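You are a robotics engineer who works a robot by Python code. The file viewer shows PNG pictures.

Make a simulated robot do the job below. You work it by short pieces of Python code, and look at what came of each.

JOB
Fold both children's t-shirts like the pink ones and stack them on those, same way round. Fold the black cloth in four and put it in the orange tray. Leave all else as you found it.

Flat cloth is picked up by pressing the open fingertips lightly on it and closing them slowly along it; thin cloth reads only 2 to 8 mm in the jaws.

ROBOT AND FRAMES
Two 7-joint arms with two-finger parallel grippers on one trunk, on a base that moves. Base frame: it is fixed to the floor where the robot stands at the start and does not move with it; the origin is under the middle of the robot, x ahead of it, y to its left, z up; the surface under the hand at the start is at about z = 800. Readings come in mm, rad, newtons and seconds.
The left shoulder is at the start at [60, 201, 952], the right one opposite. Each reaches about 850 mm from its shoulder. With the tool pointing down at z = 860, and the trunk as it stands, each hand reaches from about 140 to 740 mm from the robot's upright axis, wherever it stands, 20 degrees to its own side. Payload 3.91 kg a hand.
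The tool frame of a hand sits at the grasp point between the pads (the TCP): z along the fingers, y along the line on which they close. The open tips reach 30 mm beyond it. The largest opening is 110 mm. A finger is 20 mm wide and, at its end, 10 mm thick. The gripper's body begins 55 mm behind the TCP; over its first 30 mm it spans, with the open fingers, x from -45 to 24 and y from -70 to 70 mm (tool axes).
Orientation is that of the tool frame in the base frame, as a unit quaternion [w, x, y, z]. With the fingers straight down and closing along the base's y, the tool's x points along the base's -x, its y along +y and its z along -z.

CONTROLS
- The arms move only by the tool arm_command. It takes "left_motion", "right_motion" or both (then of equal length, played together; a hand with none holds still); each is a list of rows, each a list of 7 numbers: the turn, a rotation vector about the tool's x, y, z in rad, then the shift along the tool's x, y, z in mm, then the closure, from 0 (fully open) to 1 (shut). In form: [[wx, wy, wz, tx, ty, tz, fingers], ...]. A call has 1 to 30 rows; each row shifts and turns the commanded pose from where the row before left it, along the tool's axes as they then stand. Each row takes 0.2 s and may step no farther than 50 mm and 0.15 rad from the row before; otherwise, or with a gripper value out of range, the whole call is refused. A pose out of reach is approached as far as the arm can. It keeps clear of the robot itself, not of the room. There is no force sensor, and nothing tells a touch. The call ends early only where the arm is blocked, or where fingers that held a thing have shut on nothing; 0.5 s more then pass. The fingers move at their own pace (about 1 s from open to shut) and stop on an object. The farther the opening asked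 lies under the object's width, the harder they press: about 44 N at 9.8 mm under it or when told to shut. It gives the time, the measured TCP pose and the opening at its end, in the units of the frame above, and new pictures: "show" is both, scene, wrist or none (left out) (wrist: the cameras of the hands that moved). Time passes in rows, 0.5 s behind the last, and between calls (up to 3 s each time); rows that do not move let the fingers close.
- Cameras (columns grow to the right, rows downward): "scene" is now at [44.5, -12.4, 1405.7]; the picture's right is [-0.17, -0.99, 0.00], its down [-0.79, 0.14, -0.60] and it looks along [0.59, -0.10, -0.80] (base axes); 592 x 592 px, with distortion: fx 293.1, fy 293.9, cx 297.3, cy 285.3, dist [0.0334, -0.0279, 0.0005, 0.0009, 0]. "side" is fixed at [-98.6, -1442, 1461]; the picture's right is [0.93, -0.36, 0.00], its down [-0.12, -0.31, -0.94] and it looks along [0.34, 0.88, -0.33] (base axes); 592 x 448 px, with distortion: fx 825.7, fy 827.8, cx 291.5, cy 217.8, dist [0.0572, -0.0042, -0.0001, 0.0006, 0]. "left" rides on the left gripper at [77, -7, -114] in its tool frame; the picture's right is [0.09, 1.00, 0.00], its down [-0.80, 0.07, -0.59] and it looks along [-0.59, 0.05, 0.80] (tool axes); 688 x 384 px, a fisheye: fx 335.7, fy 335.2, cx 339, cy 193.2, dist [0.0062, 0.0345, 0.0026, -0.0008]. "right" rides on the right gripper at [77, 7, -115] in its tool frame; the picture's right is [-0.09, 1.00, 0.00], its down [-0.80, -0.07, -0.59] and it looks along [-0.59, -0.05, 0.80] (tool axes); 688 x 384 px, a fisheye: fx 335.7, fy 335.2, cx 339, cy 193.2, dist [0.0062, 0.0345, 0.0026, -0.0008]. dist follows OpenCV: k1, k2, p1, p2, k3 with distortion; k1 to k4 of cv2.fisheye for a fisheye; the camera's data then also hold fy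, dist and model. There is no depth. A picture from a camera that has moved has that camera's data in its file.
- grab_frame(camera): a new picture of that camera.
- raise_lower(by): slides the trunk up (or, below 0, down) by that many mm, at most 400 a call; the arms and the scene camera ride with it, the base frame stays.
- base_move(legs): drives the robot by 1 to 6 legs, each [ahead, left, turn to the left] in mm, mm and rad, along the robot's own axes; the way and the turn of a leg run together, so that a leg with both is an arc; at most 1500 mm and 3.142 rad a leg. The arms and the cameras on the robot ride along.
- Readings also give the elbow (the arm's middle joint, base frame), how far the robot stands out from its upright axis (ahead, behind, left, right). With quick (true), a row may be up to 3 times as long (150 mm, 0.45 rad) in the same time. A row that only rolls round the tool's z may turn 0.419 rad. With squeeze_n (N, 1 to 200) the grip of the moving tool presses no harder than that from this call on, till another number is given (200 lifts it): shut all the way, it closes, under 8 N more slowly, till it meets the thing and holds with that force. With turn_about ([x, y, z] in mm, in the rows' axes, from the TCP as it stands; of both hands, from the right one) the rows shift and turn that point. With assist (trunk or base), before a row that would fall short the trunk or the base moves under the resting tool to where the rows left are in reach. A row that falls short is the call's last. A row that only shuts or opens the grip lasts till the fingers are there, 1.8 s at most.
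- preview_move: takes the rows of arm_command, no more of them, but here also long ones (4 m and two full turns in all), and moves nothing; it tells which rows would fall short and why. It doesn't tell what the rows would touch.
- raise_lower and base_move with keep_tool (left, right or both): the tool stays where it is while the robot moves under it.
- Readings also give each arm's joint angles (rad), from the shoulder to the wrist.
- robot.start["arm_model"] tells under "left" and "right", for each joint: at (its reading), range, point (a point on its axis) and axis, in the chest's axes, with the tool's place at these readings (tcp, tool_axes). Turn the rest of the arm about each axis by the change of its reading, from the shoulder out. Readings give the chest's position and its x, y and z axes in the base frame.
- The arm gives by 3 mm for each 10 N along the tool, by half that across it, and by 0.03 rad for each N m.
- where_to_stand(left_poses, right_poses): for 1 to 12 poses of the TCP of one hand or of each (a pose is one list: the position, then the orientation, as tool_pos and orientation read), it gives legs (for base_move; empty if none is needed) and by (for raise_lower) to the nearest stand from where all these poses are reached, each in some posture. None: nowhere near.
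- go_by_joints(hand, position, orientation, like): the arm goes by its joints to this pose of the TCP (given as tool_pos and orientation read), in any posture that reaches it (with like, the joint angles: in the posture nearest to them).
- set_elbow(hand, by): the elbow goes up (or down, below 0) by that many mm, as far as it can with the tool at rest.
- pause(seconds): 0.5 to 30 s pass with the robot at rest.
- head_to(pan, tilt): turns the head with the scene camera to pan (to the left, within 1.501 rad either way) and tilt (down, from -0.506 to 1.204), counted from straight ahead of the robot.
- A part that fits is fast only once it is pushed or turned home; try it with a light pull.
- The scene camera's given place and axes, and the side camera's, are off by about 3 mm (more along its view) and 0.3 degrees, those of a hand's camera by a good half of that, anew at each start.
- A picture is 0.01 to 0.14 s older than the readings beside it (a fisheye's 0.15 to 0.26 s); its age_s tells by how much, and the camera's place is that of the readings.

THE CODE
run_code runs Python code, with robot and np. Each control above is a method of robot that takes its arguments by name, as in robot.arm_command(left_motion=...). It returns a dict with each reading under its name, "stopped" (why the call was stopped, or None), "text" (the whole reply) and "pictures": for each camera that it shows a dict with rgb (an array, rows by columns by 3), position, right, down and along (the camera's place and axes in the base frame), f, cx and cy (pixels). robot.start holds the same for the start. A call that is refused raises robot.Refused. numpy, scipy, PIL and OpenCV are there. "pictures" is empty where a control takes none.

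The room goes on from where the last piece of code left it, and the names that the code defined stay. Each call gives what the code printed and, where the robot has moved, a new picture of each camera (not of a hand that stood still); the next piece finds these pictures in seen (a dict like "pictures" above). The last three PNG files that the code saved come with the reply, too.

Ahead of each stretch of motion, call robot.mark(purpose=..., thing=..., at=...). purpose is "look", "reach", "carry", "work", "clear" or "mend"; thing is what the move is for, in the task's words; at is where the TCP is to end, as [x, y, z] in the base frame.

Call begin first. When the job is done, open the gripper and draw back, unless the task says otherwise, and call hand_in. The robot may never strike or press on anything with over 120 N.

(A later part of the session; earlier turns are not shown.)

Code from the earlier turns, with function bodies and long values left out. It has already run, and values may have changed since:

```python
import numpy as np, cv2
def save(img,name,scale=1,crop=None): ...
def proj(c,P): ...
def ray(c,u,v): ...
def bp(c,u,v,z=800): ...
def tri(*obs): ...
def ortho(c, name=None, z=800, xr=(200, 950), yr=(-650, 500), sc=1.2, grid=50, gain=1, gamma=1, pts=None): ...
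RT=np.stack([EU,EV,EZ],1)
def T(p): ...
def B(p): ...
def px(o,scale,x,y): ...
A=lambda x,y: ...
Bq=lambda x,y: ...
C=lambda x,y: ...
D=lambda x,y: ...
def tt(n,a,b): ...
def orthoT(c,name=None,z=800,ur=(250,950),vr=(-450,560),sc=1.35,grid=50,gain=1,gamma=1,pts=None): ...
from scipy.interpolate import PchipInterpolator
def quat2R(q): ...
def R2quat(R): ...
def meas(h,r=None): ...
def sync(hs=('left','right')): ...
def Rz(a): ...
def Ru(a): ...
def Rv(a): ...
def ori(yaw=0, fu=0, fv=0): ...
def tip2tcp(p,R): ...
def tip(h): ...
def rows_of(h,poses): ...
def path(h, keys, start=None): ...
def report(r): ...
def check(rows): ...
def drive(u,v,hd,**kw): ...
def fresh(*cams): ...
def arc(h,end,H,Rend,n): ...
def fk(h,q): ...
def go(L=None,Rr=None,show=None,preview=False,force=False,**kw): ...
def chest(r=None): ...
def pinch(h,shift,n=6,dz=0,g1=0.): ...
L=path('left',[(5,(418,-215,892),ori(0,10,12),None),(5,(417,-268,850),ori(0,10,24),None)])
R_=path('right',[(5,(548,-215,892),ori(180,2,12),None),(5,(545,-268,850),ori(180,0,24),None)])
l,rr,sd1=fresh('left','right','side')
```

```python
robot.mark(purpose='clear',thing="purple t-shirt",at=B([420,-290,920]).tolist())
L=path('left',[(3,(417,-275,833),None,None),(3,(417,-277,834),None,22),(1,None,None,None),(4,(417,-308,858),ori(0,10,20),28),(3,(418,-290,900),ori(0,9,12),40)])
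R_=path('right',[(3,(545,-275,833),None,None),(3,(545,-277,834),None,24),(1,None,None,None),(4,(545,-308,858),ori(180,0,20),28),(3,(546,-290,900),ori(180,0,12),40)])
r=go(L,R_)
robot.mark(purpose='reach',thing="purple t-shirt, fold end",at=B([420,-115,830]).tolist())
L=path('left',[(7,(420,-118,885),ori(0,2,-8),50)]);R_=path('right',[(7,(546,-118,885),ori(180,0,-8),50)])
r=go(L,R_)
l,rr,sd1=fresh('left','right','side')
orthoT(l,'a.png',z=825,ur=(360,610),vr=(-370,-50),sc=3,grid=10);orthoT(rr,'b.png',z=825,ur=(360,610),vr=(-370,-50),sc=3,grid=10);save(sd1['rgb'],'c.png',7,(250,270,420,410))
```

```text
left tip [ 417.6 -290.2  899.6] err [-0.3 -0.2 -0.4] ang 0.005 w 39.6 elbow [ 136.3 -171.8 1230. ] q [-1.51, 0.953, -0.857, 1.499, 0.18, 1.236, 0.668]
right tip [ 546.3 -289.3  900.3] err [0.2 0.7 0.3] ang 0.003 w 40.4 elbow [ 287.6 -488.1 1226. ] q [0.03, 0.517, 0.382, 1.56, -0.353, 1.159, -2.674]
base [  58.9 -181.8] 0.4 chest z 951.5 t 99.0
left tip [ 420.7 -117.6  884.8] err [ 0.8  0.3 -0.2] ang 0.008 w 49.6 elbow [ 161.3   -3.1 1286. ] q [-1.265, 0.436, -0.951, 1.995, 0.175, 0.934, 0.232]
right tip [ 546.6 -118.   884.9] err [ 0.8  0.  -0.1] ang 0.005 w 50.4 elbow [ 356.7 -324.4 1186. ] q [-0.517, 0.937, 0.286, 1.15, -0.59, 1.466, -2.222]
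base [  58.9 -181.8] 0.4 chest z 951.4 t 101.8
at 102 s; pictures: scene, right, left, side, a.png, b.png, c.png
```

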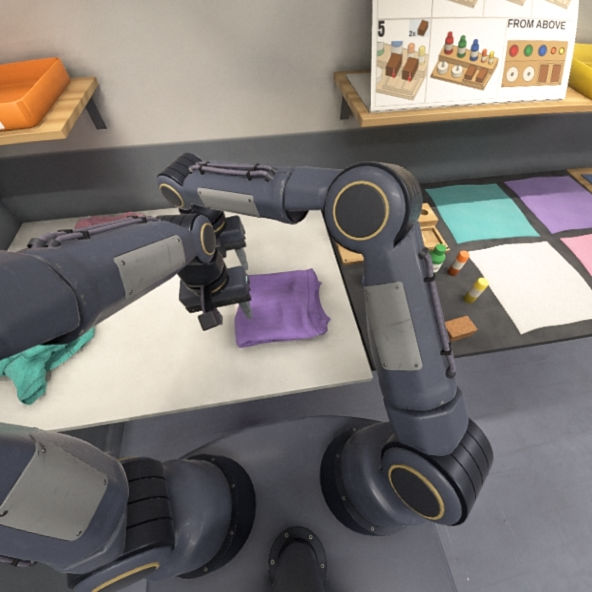

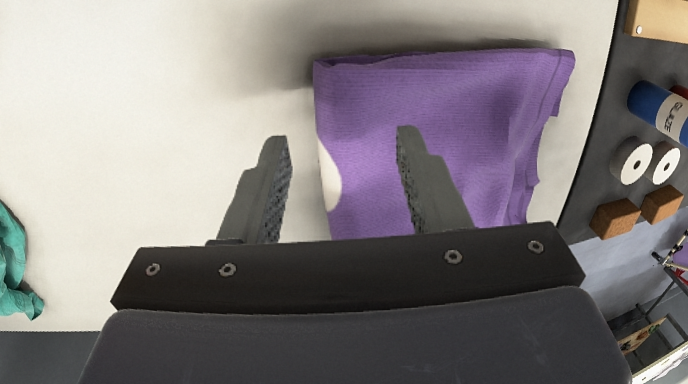

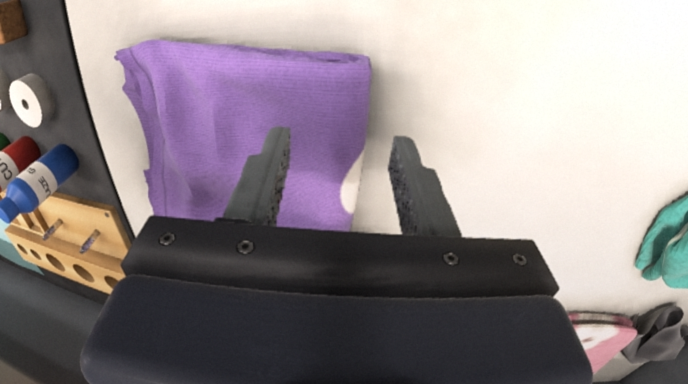

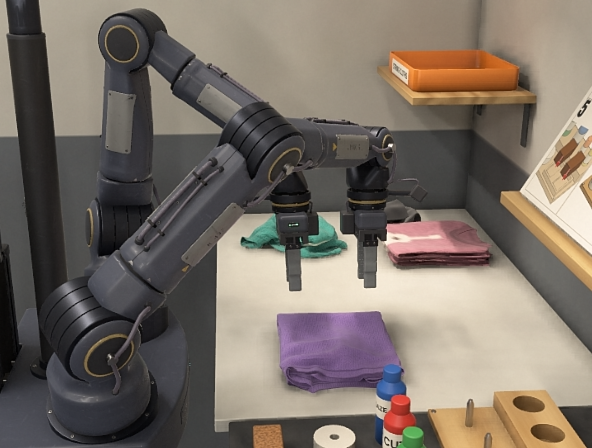

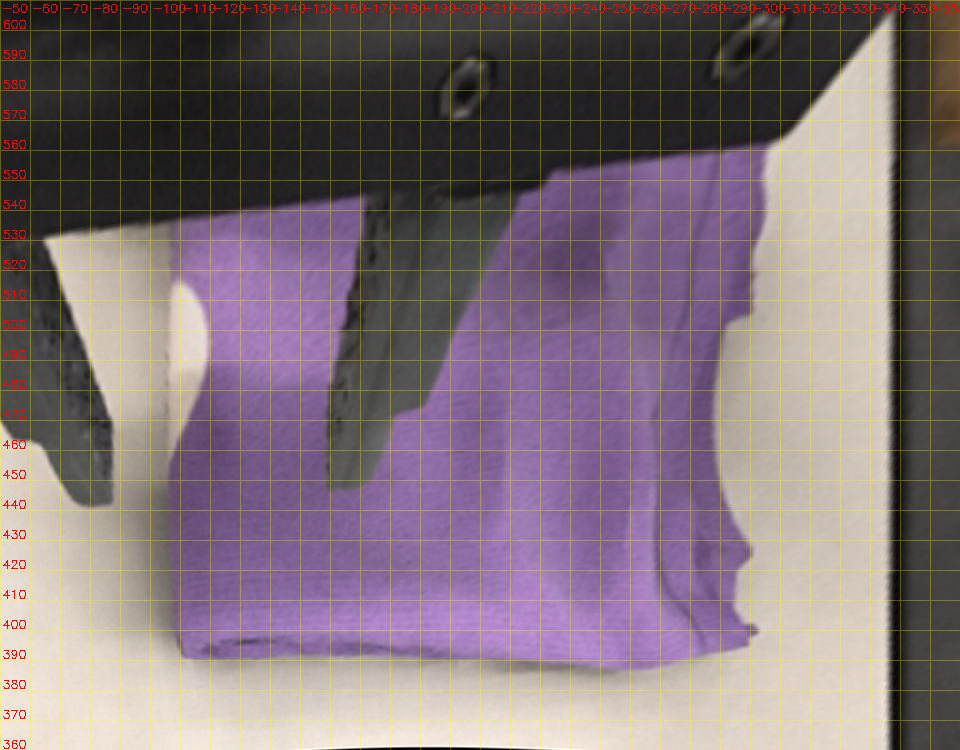

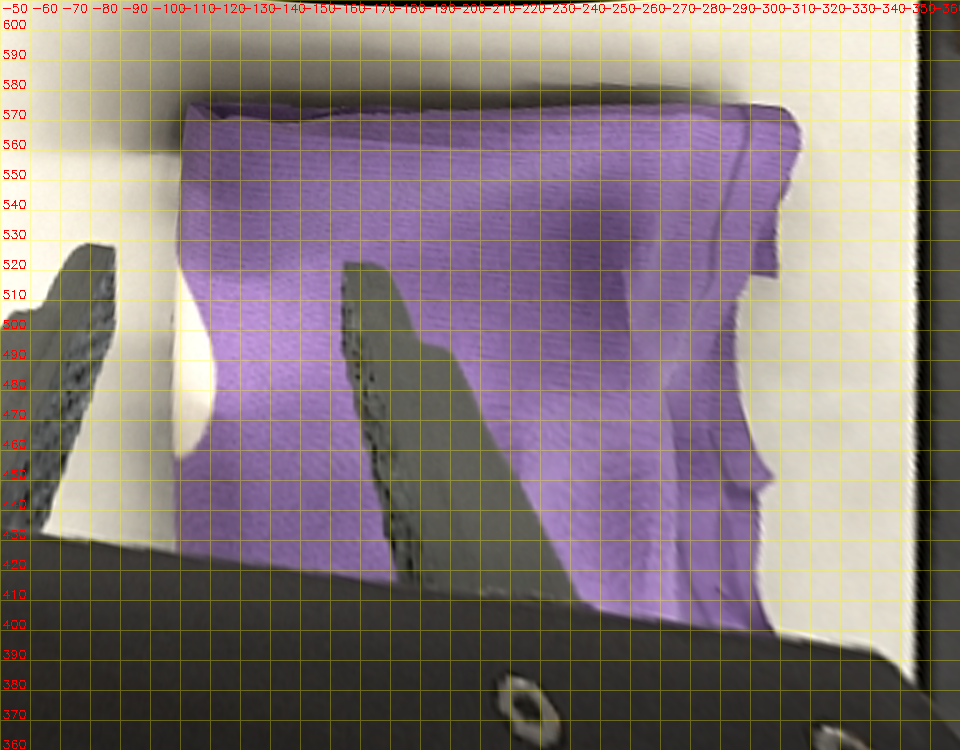

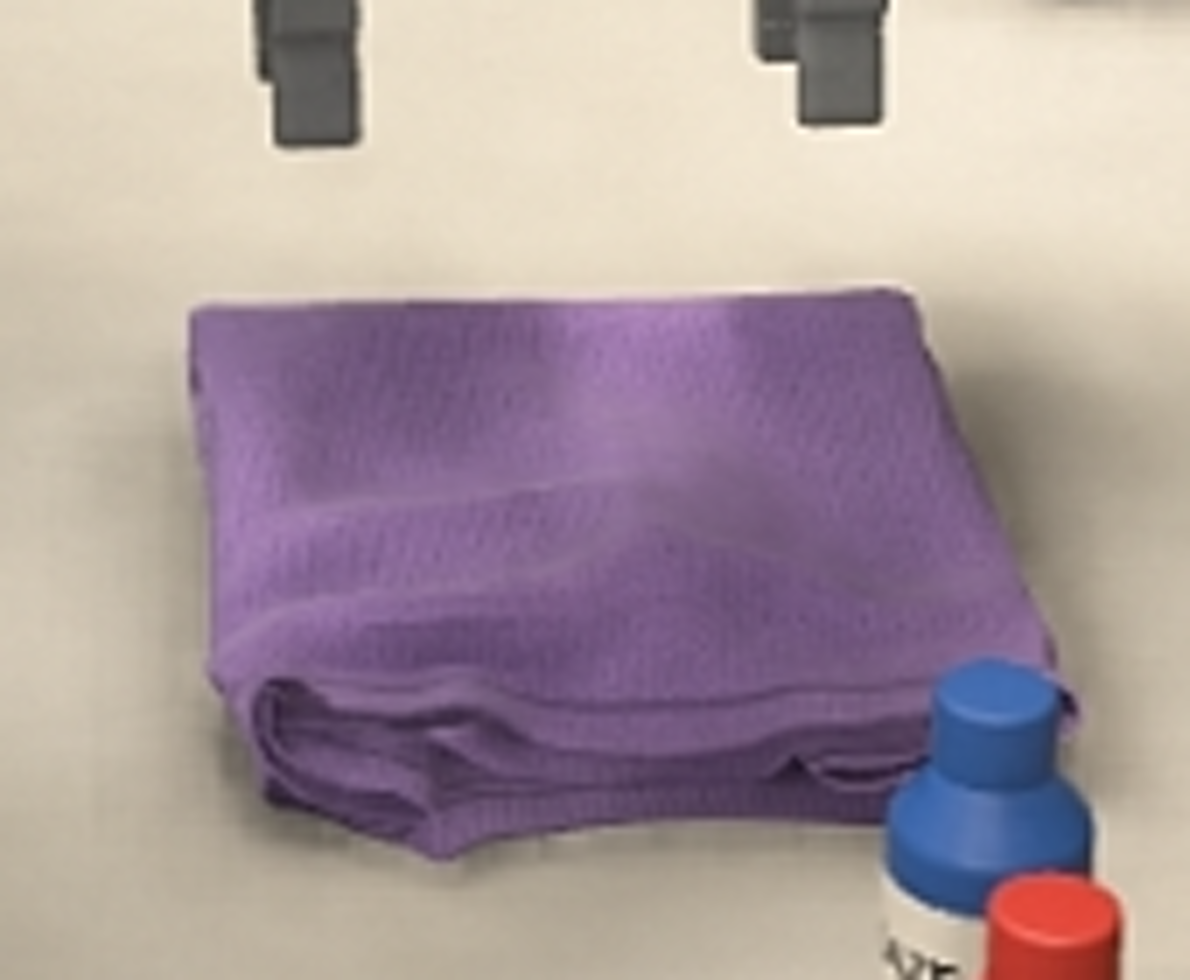

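```python
L=path('left',[(4,(421,-116,832),ori(0,0,-9),46),(4,(421,-116,806),None,None)]);R_=path('right',[(4,(545,-116,832),ori(180,0,-9),46),(4,(545,-116,806),None,None)])
go(L,R_)
robot.mark(purpose='carry',thing="purple t-shirt, onto the pink ones",at=B([660,225,877]).tolist())
r=go(pinch('left',(0,-17,0),n=6,dz=-1),pinch('right',(0,-17,0),n=6,dz=-1))
l,rr=fresh('left','right')
save(l['rgb'],'a.png',3,(120,20,480,240));save(rr['rgb'],'b.png',3,(220,20,580,240))
print([x for x in r['text'].split('\n') if 'stands' in x])
```

```text
left tip [ 421.4 -116.1  806.7] err [ 0.3 -0.2  0.7] ang 0.004 w 46.8 elbow [ 214.8  -33.4 1271. ] q [-1.028, 0.583, -0.785, 2.086, 0.332, 0.707, 0.052]
right tip [ 545.5 -116.   806.5] err [0.6 0.2 0.5] ang 0.008 w 47.6 elbow [ 375.6 -310.6 1161. ] q [-0.497, 1.037, 0.253, 1.237, -0.639, 1.306, -2.162]
base [  58.9 -181.8] 0.4 chest z 951.5 t 103.8
left tip [ 421.9 -131.6  808.4] err [0.9 1.3 3.5] ang 0.006 w 7.2 elbow [ 213.7  -47.3 1269. ] q [-1.066, 0.618, -0.791, 2.059, 0.365, 0.726, 0.072]
right tip [ 544.7 -131.8  807.7] err [-0.2  1.2  2.7] ang 0.003 w 7.2 elbow [ 374.4 -324.4 1167. ] q [-0.468, 1.0, 0.253, 1.29, -0.641, 1.279, -2.176]
base [  58.9 -181.8] 0.4 chest z 951.7 t 105.5
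['stands out: [590.0, 290.0, 300.0, 300.0]']
at 106 s; pictures: scene, right, left, side, a.png, b.png
```

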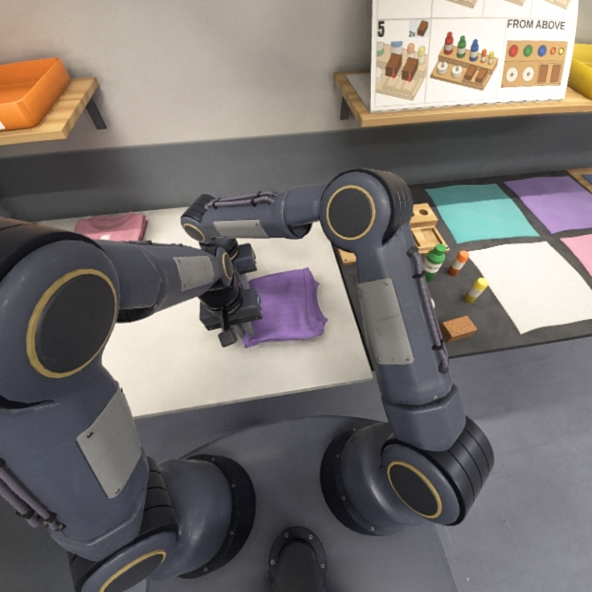

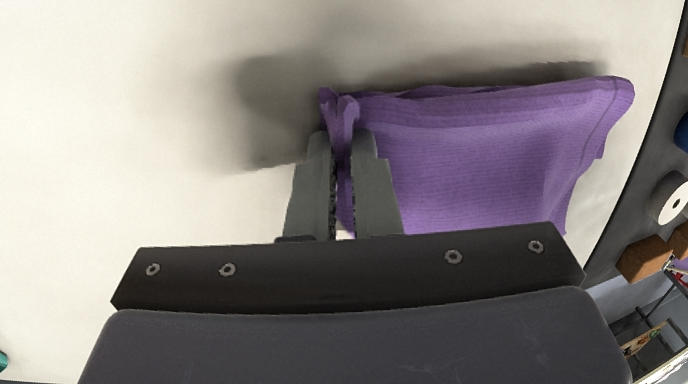

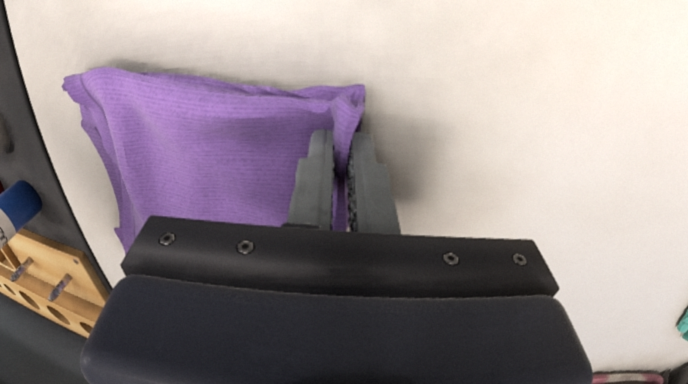

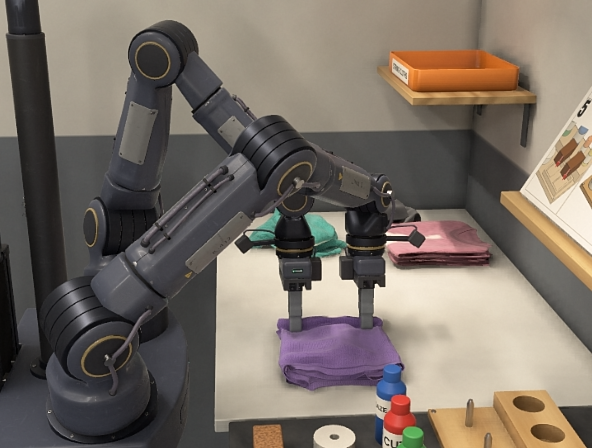

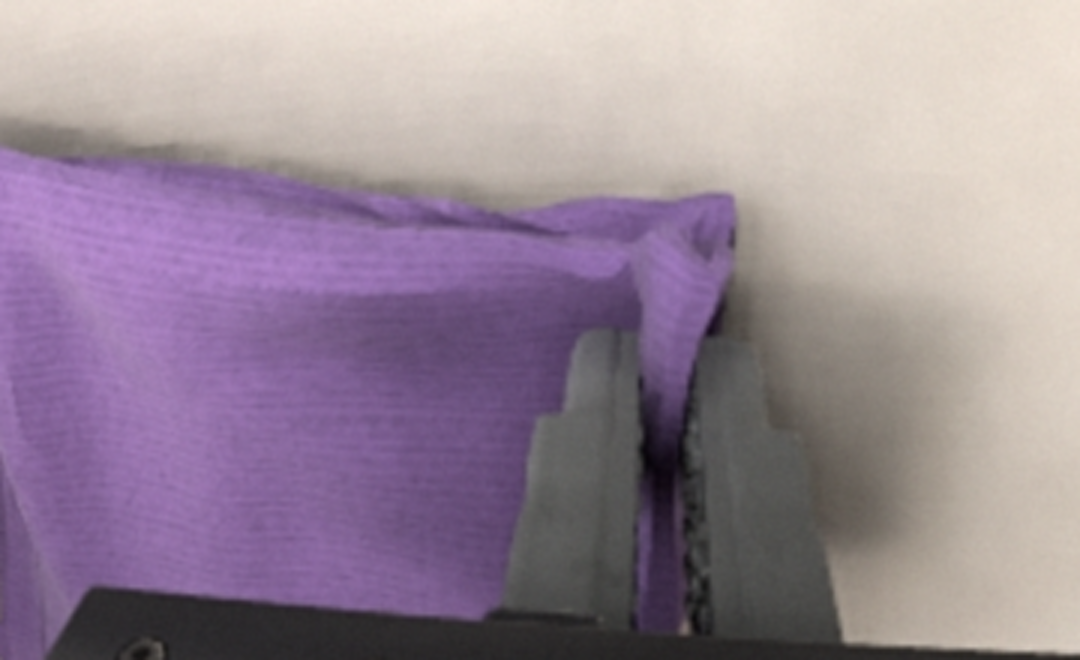

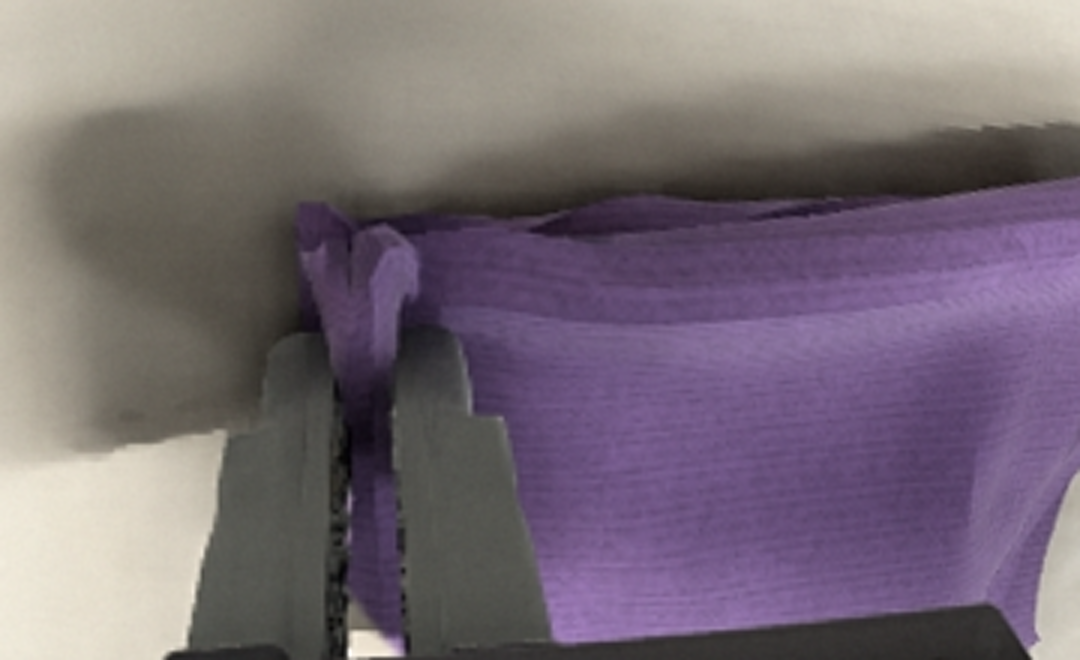

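```python
def pair(keys,state):
    # keys: (n, centre of the two fingertips, yaw psi, lean, half distance, opening); psi=-90: hands side by side, leaning toward +u
    ts=[0];V=[np.array(state,float)]
    for n,c,psi,tl,hd,g in keys:
        ts.append(ts[-1]+n);V.append(np.array([*c,psi,tl,hd,g],float))
    X=PchipInterpolator(ts,np.array(V))(np.arange(1,ts[-1]+1));L=[];R_=[]
    for x in X:
        Z=Rz(x[3]);a=Z@ori(0,0,x[4]);b=Z@ori(180,0,x[4]);o=Z@np.array([x[5],0,0])
        L.append((tip2tcp(x[:3]-o,a),a,x[6]));R_.append((tip2tcp(x[:3]+o,b),b,x[6]))
    return L,R_,V[-1]
PS=[483,-133,805,0,-9,62,0]
L,R_,P1=pair([(3,(483,-142,845),0,-7,62,0),(6,(483,-175,975),0,-2,62,0),(3,(490,-170,1040),-4,0,62,0)],PS)
L2,R2,P2=pair([(8,(545,-120,1060),-48,25,62,0),(10,(625,-37,1062),-90,70,62,0)],P1)
go(L+L2,R_+R2,preview=True)
r=go(L,R_);PS=P1
sd1,=fresh('side');save(sd1['rgb'],'c.png',5,(230,170,450,400))
```

```text
left 30 rows; max (24.5, 0.114)
right 30 rows; max (24.5, 0.114)
every row is in reach
left tip [ 428.3 -165.6 1040.2] err [ 0.1 -0.   0.2] ang 0.003 w 7.2 elbow [ 144.8  -28.8 1285. ] q [-1.405, 0.499, -0.963, 1.464, 0.091, 1.539, 0.384]
right tip [ 551.8 -174.4 1040. ] err [-0.1 -0.1  0. ] ang 0.003 w 6.8 elbow [ 320.4 -378.7 1224. ] q [-0.452, 0.716, 0.353, 0.955, -0.492, 1.737, -2.34]
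base [  58.9 -181.8] 0.4 chest z 951.2 t 109.3
at 110 s; pictures: scene, right, left, side, c.png
```

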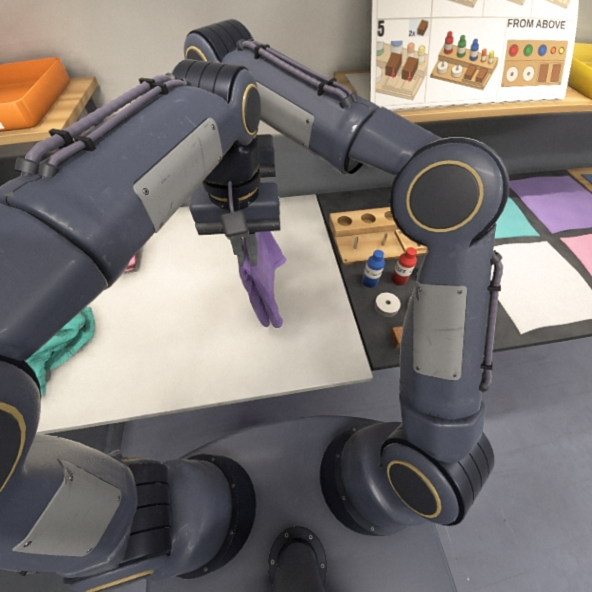

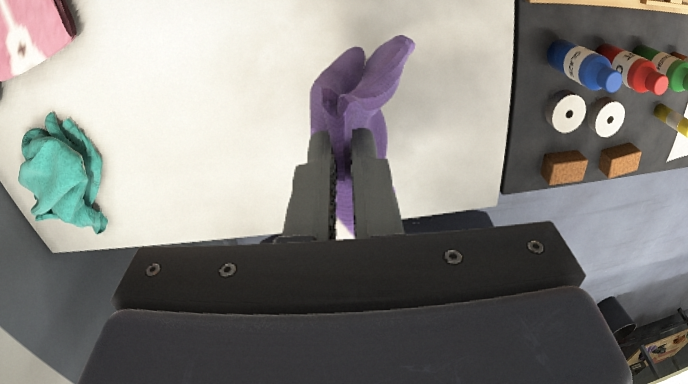

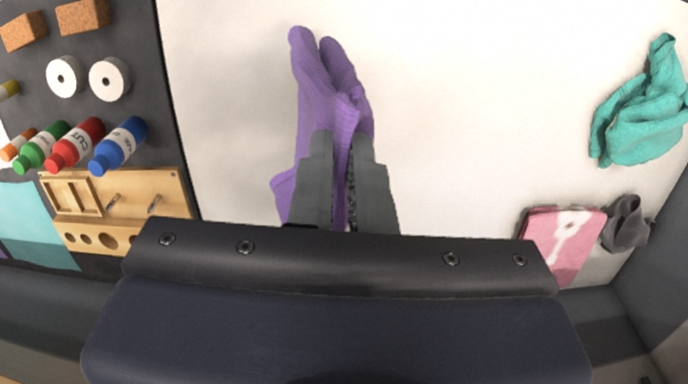

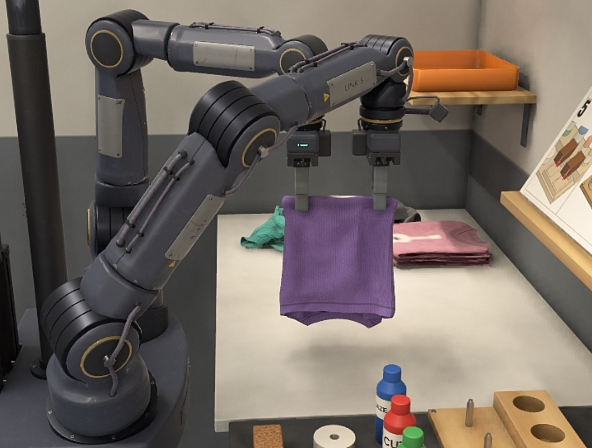

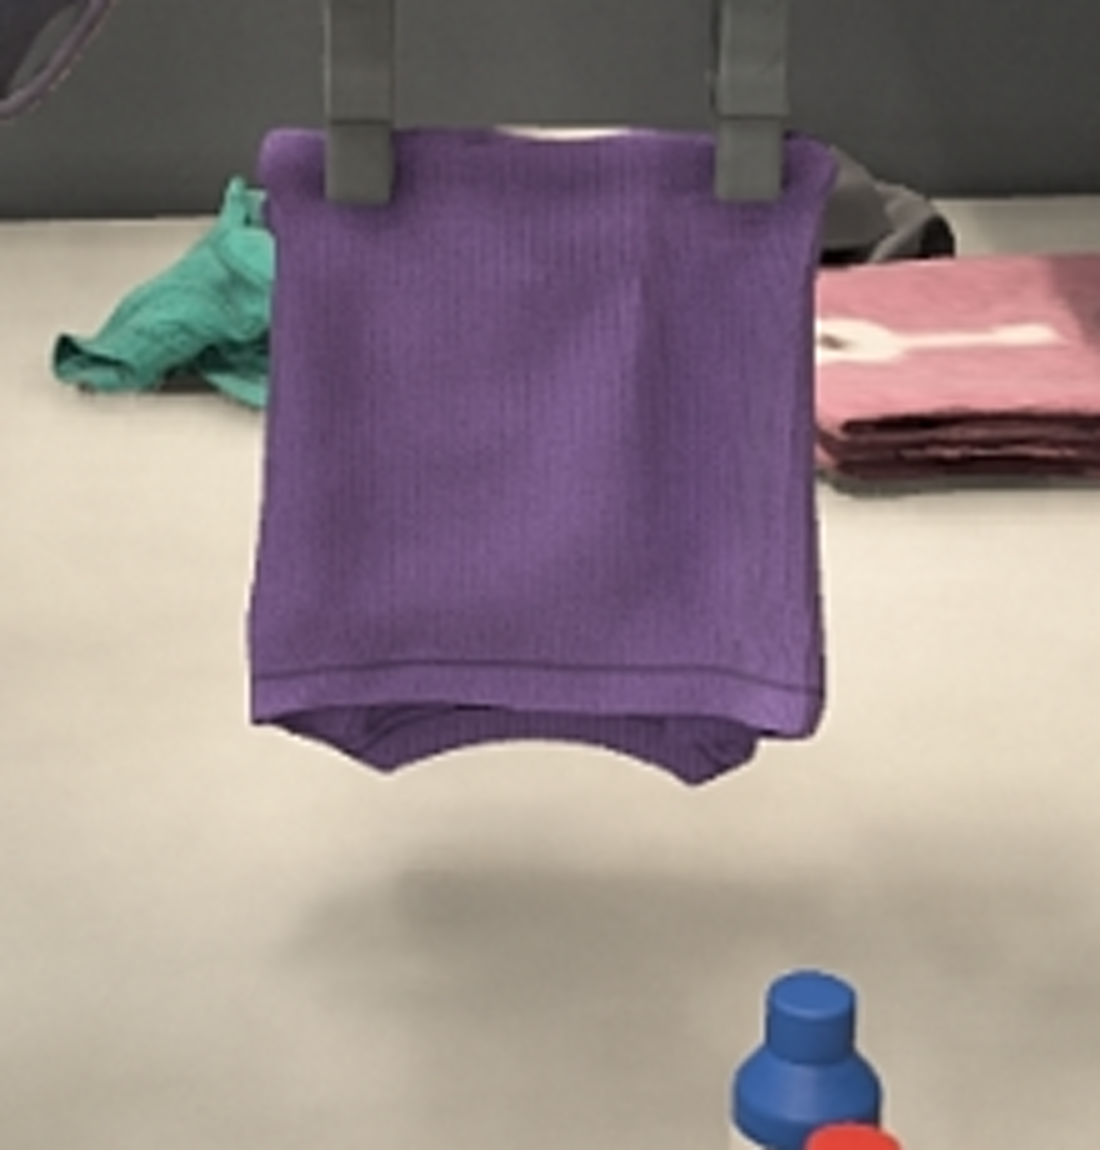

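```python
L2,R2,P2=pair([(8,(545,-120,1066),-48,25,62,0),(10,(625,-37,1080),-90,72,62,0)],PS)
r=go(L2,R2);PS=P2
print([x for x in r['text'].split('\n') if 'stands' in x])
sd1,=fresh('side');save(sd1['rgb'],'c.png',4,(230,120,500,400))
```

```text
left tip [ 625.9   24.3 1079.4] err [ 0.9 -0.7 -0.6] ang 0.002 w 6.4 elbow [ 127.3  106.7 1278. ] q [-1.276, 0.094, -1.103, 2.016, -2.143, 0.288, 0.391]
right tip [ 625.1  -98.3 1080.1] err [0.  0.7 0. ] ang 0.005 w 6.4 elbow [ 208.  -314.5 1271. ] q [-1.101, 0.614, -0.323, 1.625, -1.566, 0.798, 0.239]
base [  58.9 -181.8] 0.4 chest z 951.2 t 114.8
['stands out: [570.0, 290.0, 350.0, 290.0]']
at 115 s; pictures: scene, right, left, side, c.png
```

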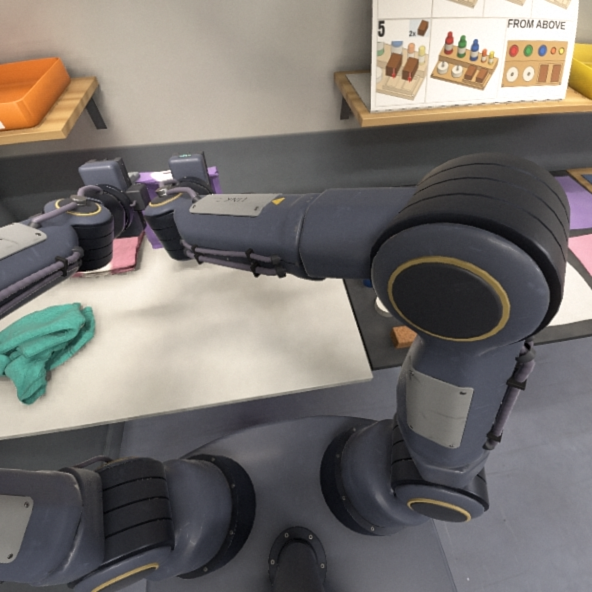

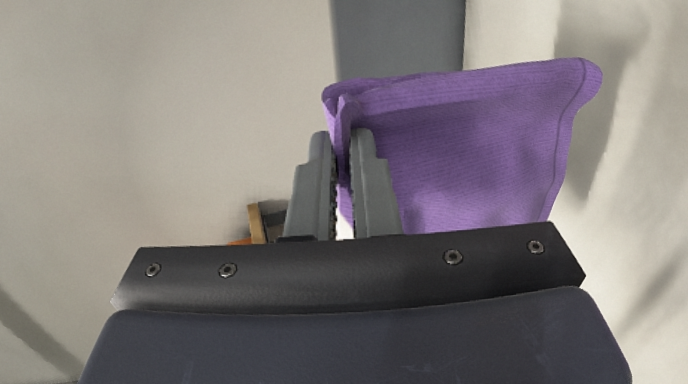

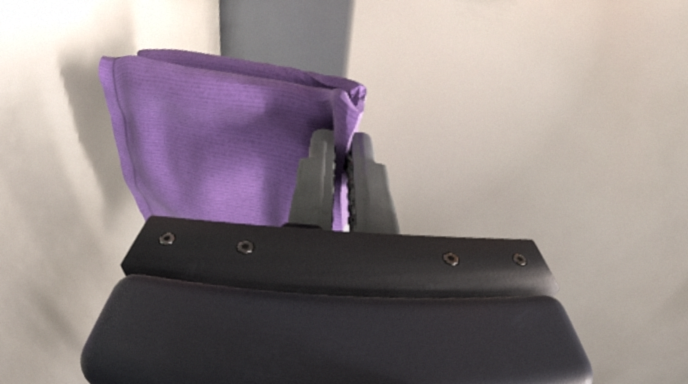

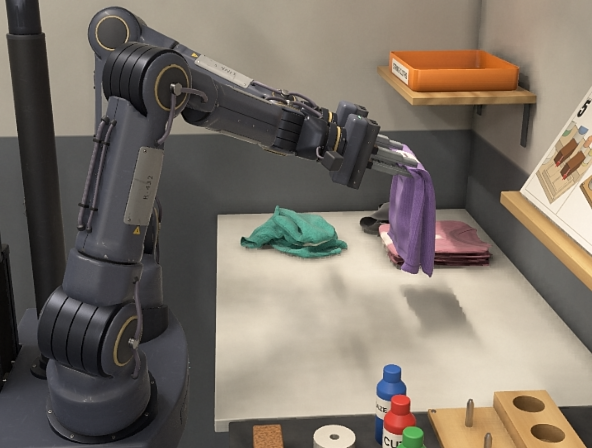

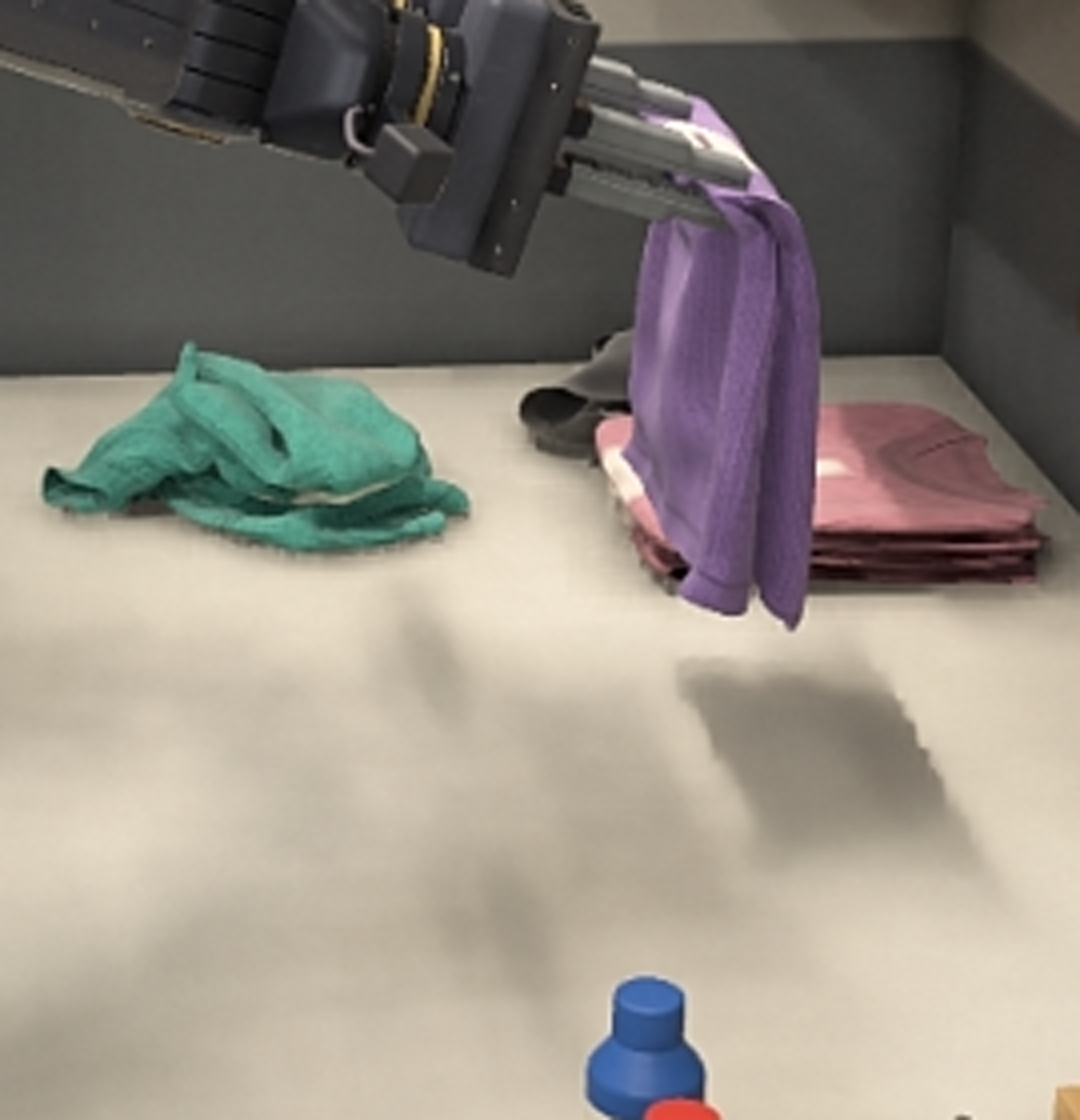

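```python
def atv(c,x,y,v):
    d=ray(c,x,y)@RT;o=c['position']@RT;return (o+d*(v-o[1])/d[1]).round(1)
print('neck tip',atv(sd1,428.3,277.3,-88),'hem corner',atv(sd1,413,273,-130))
r=drive(64,80,0)
print(tip('left'),tip('right'))
sc1,sd1,l,rr=fresh('scene','side','left','right')
orthoT(l,'a.png',z=836,ur=(600,920),vr=(90,400),sc=3,grid=10);orthoT(rr,'b.png',z=836,ur=(600,920),vr=(90,400),sc=3,grid=10);save(sd1['rgb'],'c.png',5,(300,80,540,290))
```

```text
neck tip [663.8 -88.  876.2] hem corner [ 625.5 -130.   903.7]
left tip [ 633.   282.8 1079.7] err [0. 0. 0.] ang 0.000 w 6.4 elbow [ 133.9  366.9 1278. ] q [-1.274, 0.094, -1.103, 2.016, -2.143, 0.286, 0.391]
right tip [ 631.4  160.2 1079.4] err [0. 0. 0.] ang 0.000 w 6.4 elbow [ 213.4  -53.6 1270. ] q [-1.101, 0.616, -0.323, 1.625, -1.564, 0.798, 0.239]
base [64.2 79.8] 0.0 chest z 951.2 t 118.4
[ 632.97255808  282.77815609 1079.69219459] [ 631.41729449  160.16745918 1079.38575417]
at 119 s; pictures: scene, right, left, side, a.png, b.png, c.png
```

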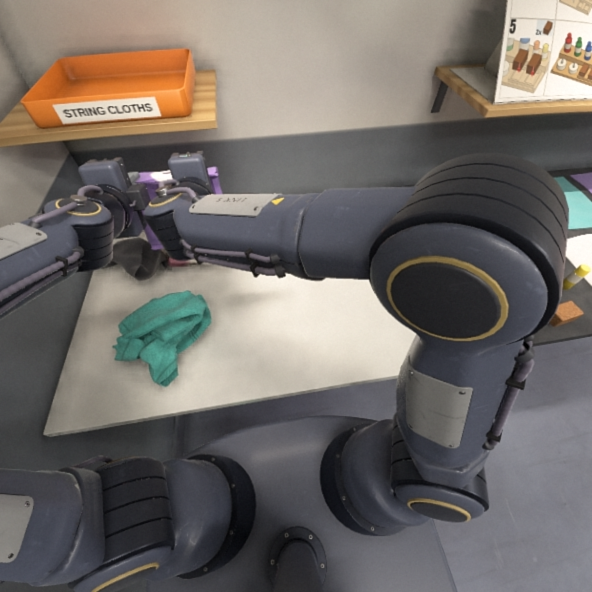

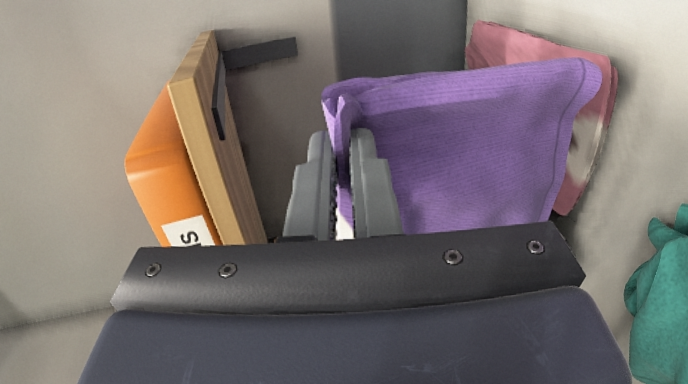

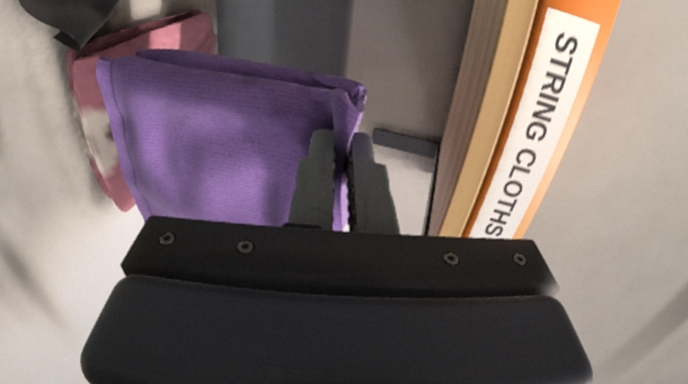

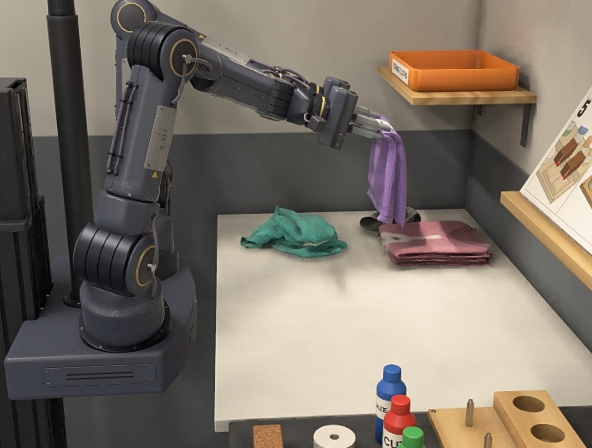

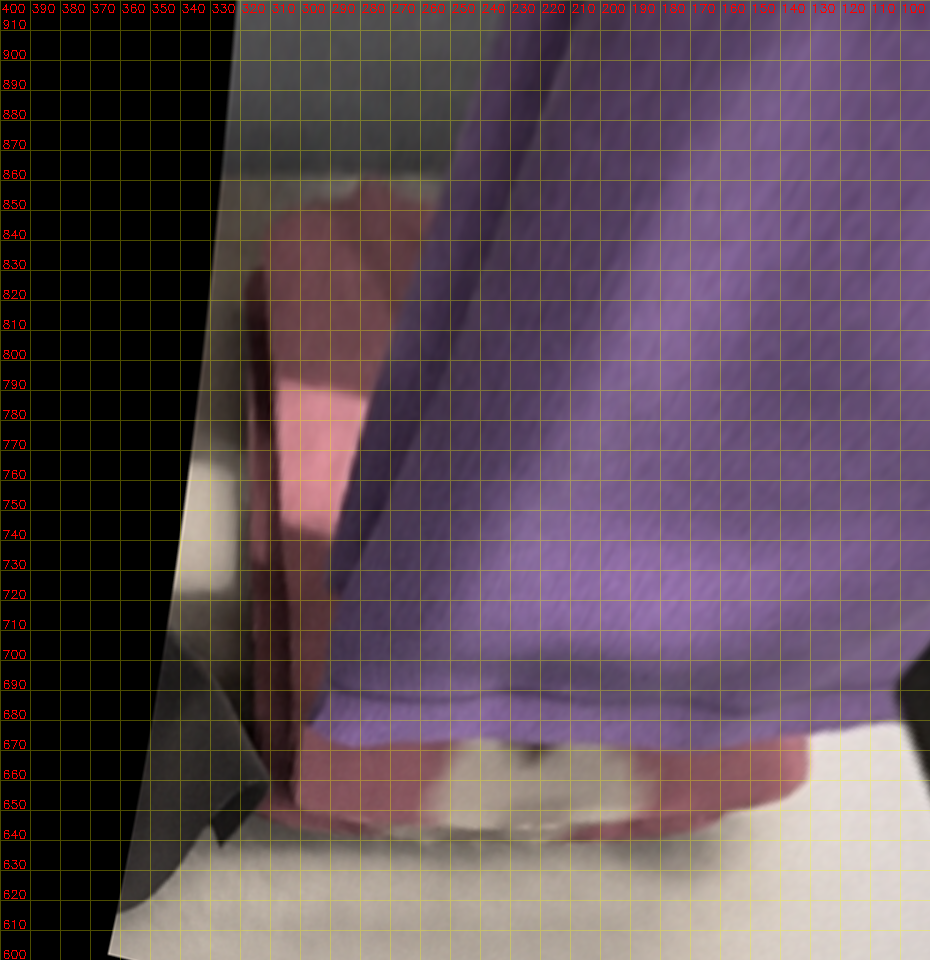

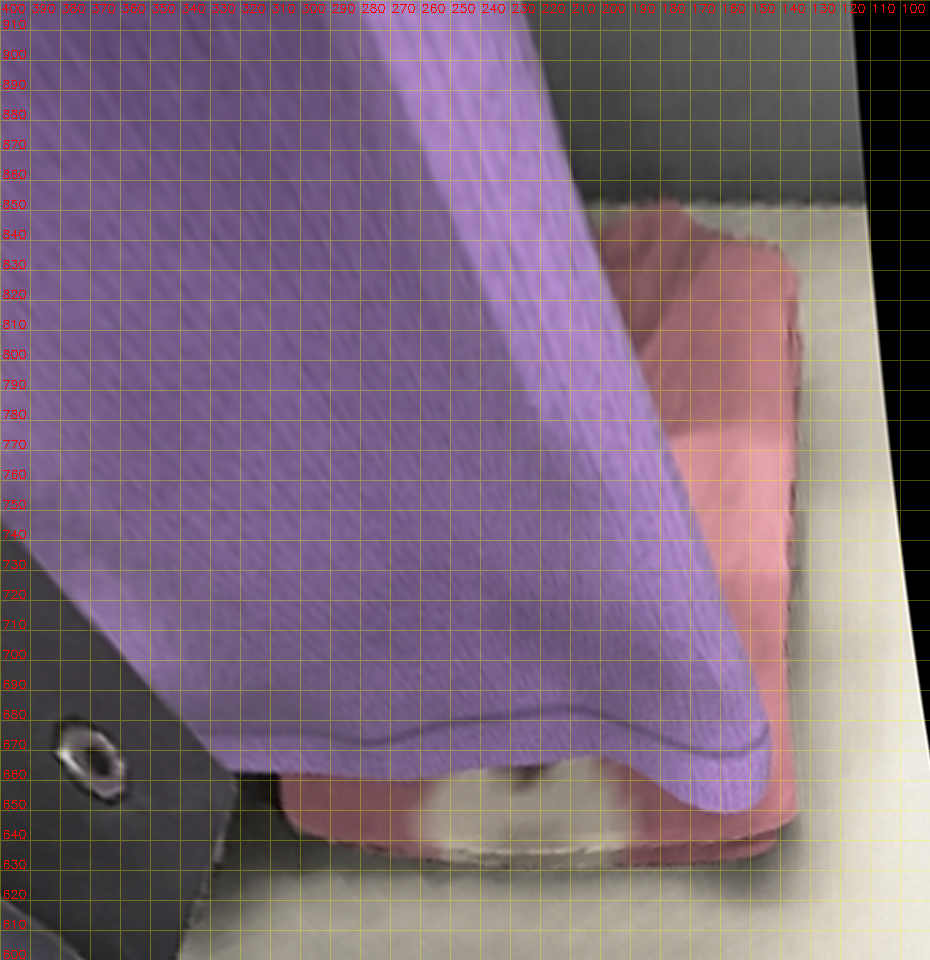

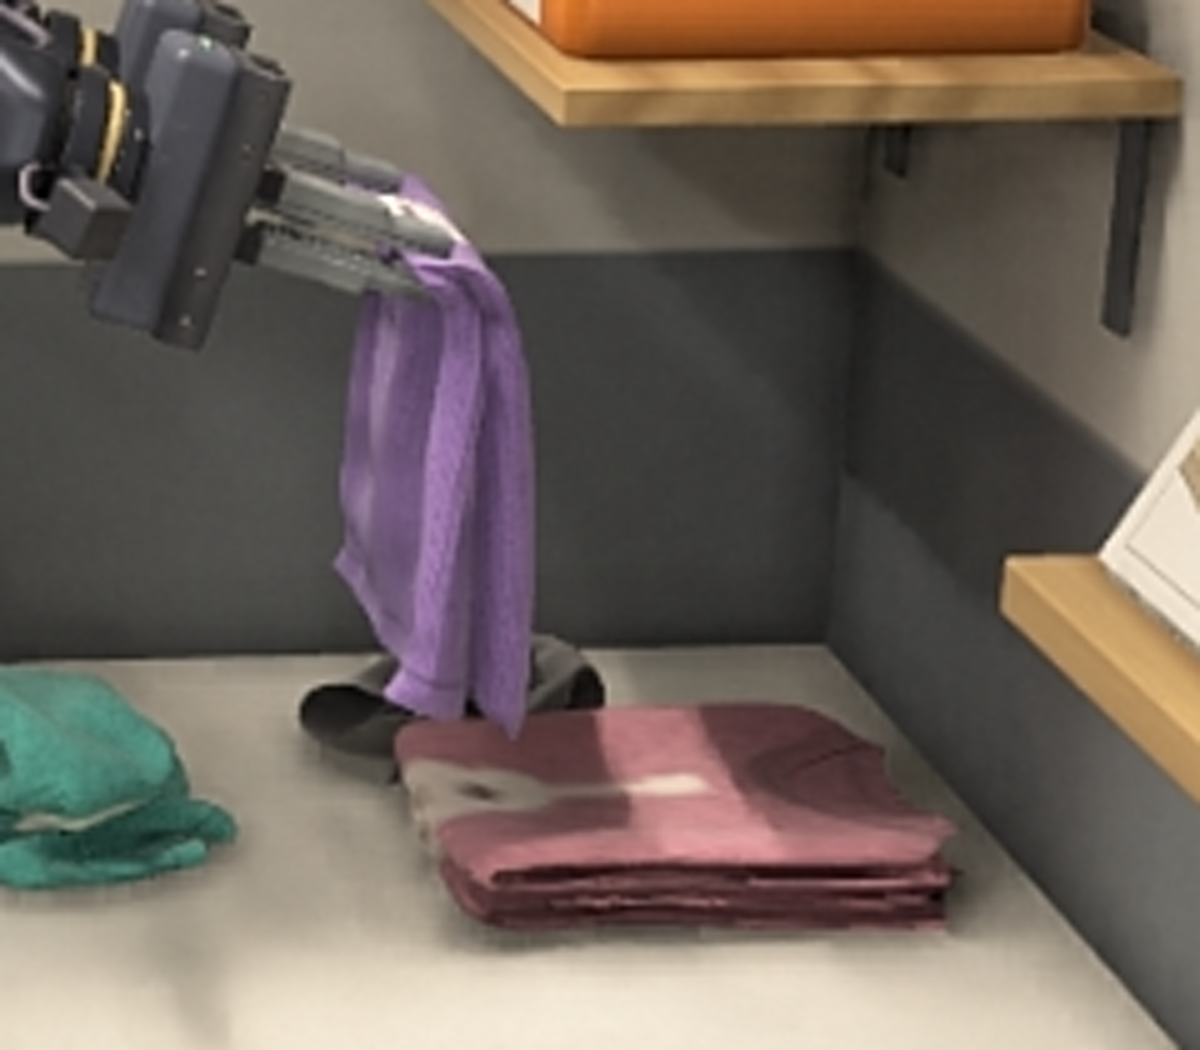

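```python
PS=[632.2,221.5,1079.5,-90,72,62,0]
L,R_,P1=pair([(6,(735,221,1049),-90,82,62,0),(7,(853,221,1041),-90,83,62,0)],PS)
L2,R2,P2=pair([(3,(826,221,1020),-90,80,62,0),(6,(752,221,950),-90,66,62,0),(5,(697,221,888),-90,54,62,0),(4,(674,221,856),-90,48,62,0)],P1)
go(L+L2,R_+R2,preview=True)
r=go(L,R_);PS=P1
sd1,=fresh('side');save(sd1['rgb'],'c.png',5,(330,80,560,290))
```

```text
left 31 rows; max (18.5, 0.046)
right 31 rows; max (19.4, 0.046)
every row is in reach
left tip [ 852.7  282.4 1040.9] err [-0.3 -0.5 -0.2] ang 0.004 w 6.4 elbow [ 341.8  357.6 1199. ] q [-0.054, 0.698, 0.038, 1.358, -2.812, 0.394, 0.897]
right tip [ 852.6  159.  1040.6] err [-0.4  0.1 -0.4] ang 0.003 w 6.4 elbow [ 353.8   15.3 1159. ] q [-0.721, 1.121, -0.384, 0.944, -1.791, 0.513, 0.37]
base [64.2 79.8] 0.0 chest z 951.5 t 122.4
at 123 s; pictures: scene, right, left, side, c.png
```

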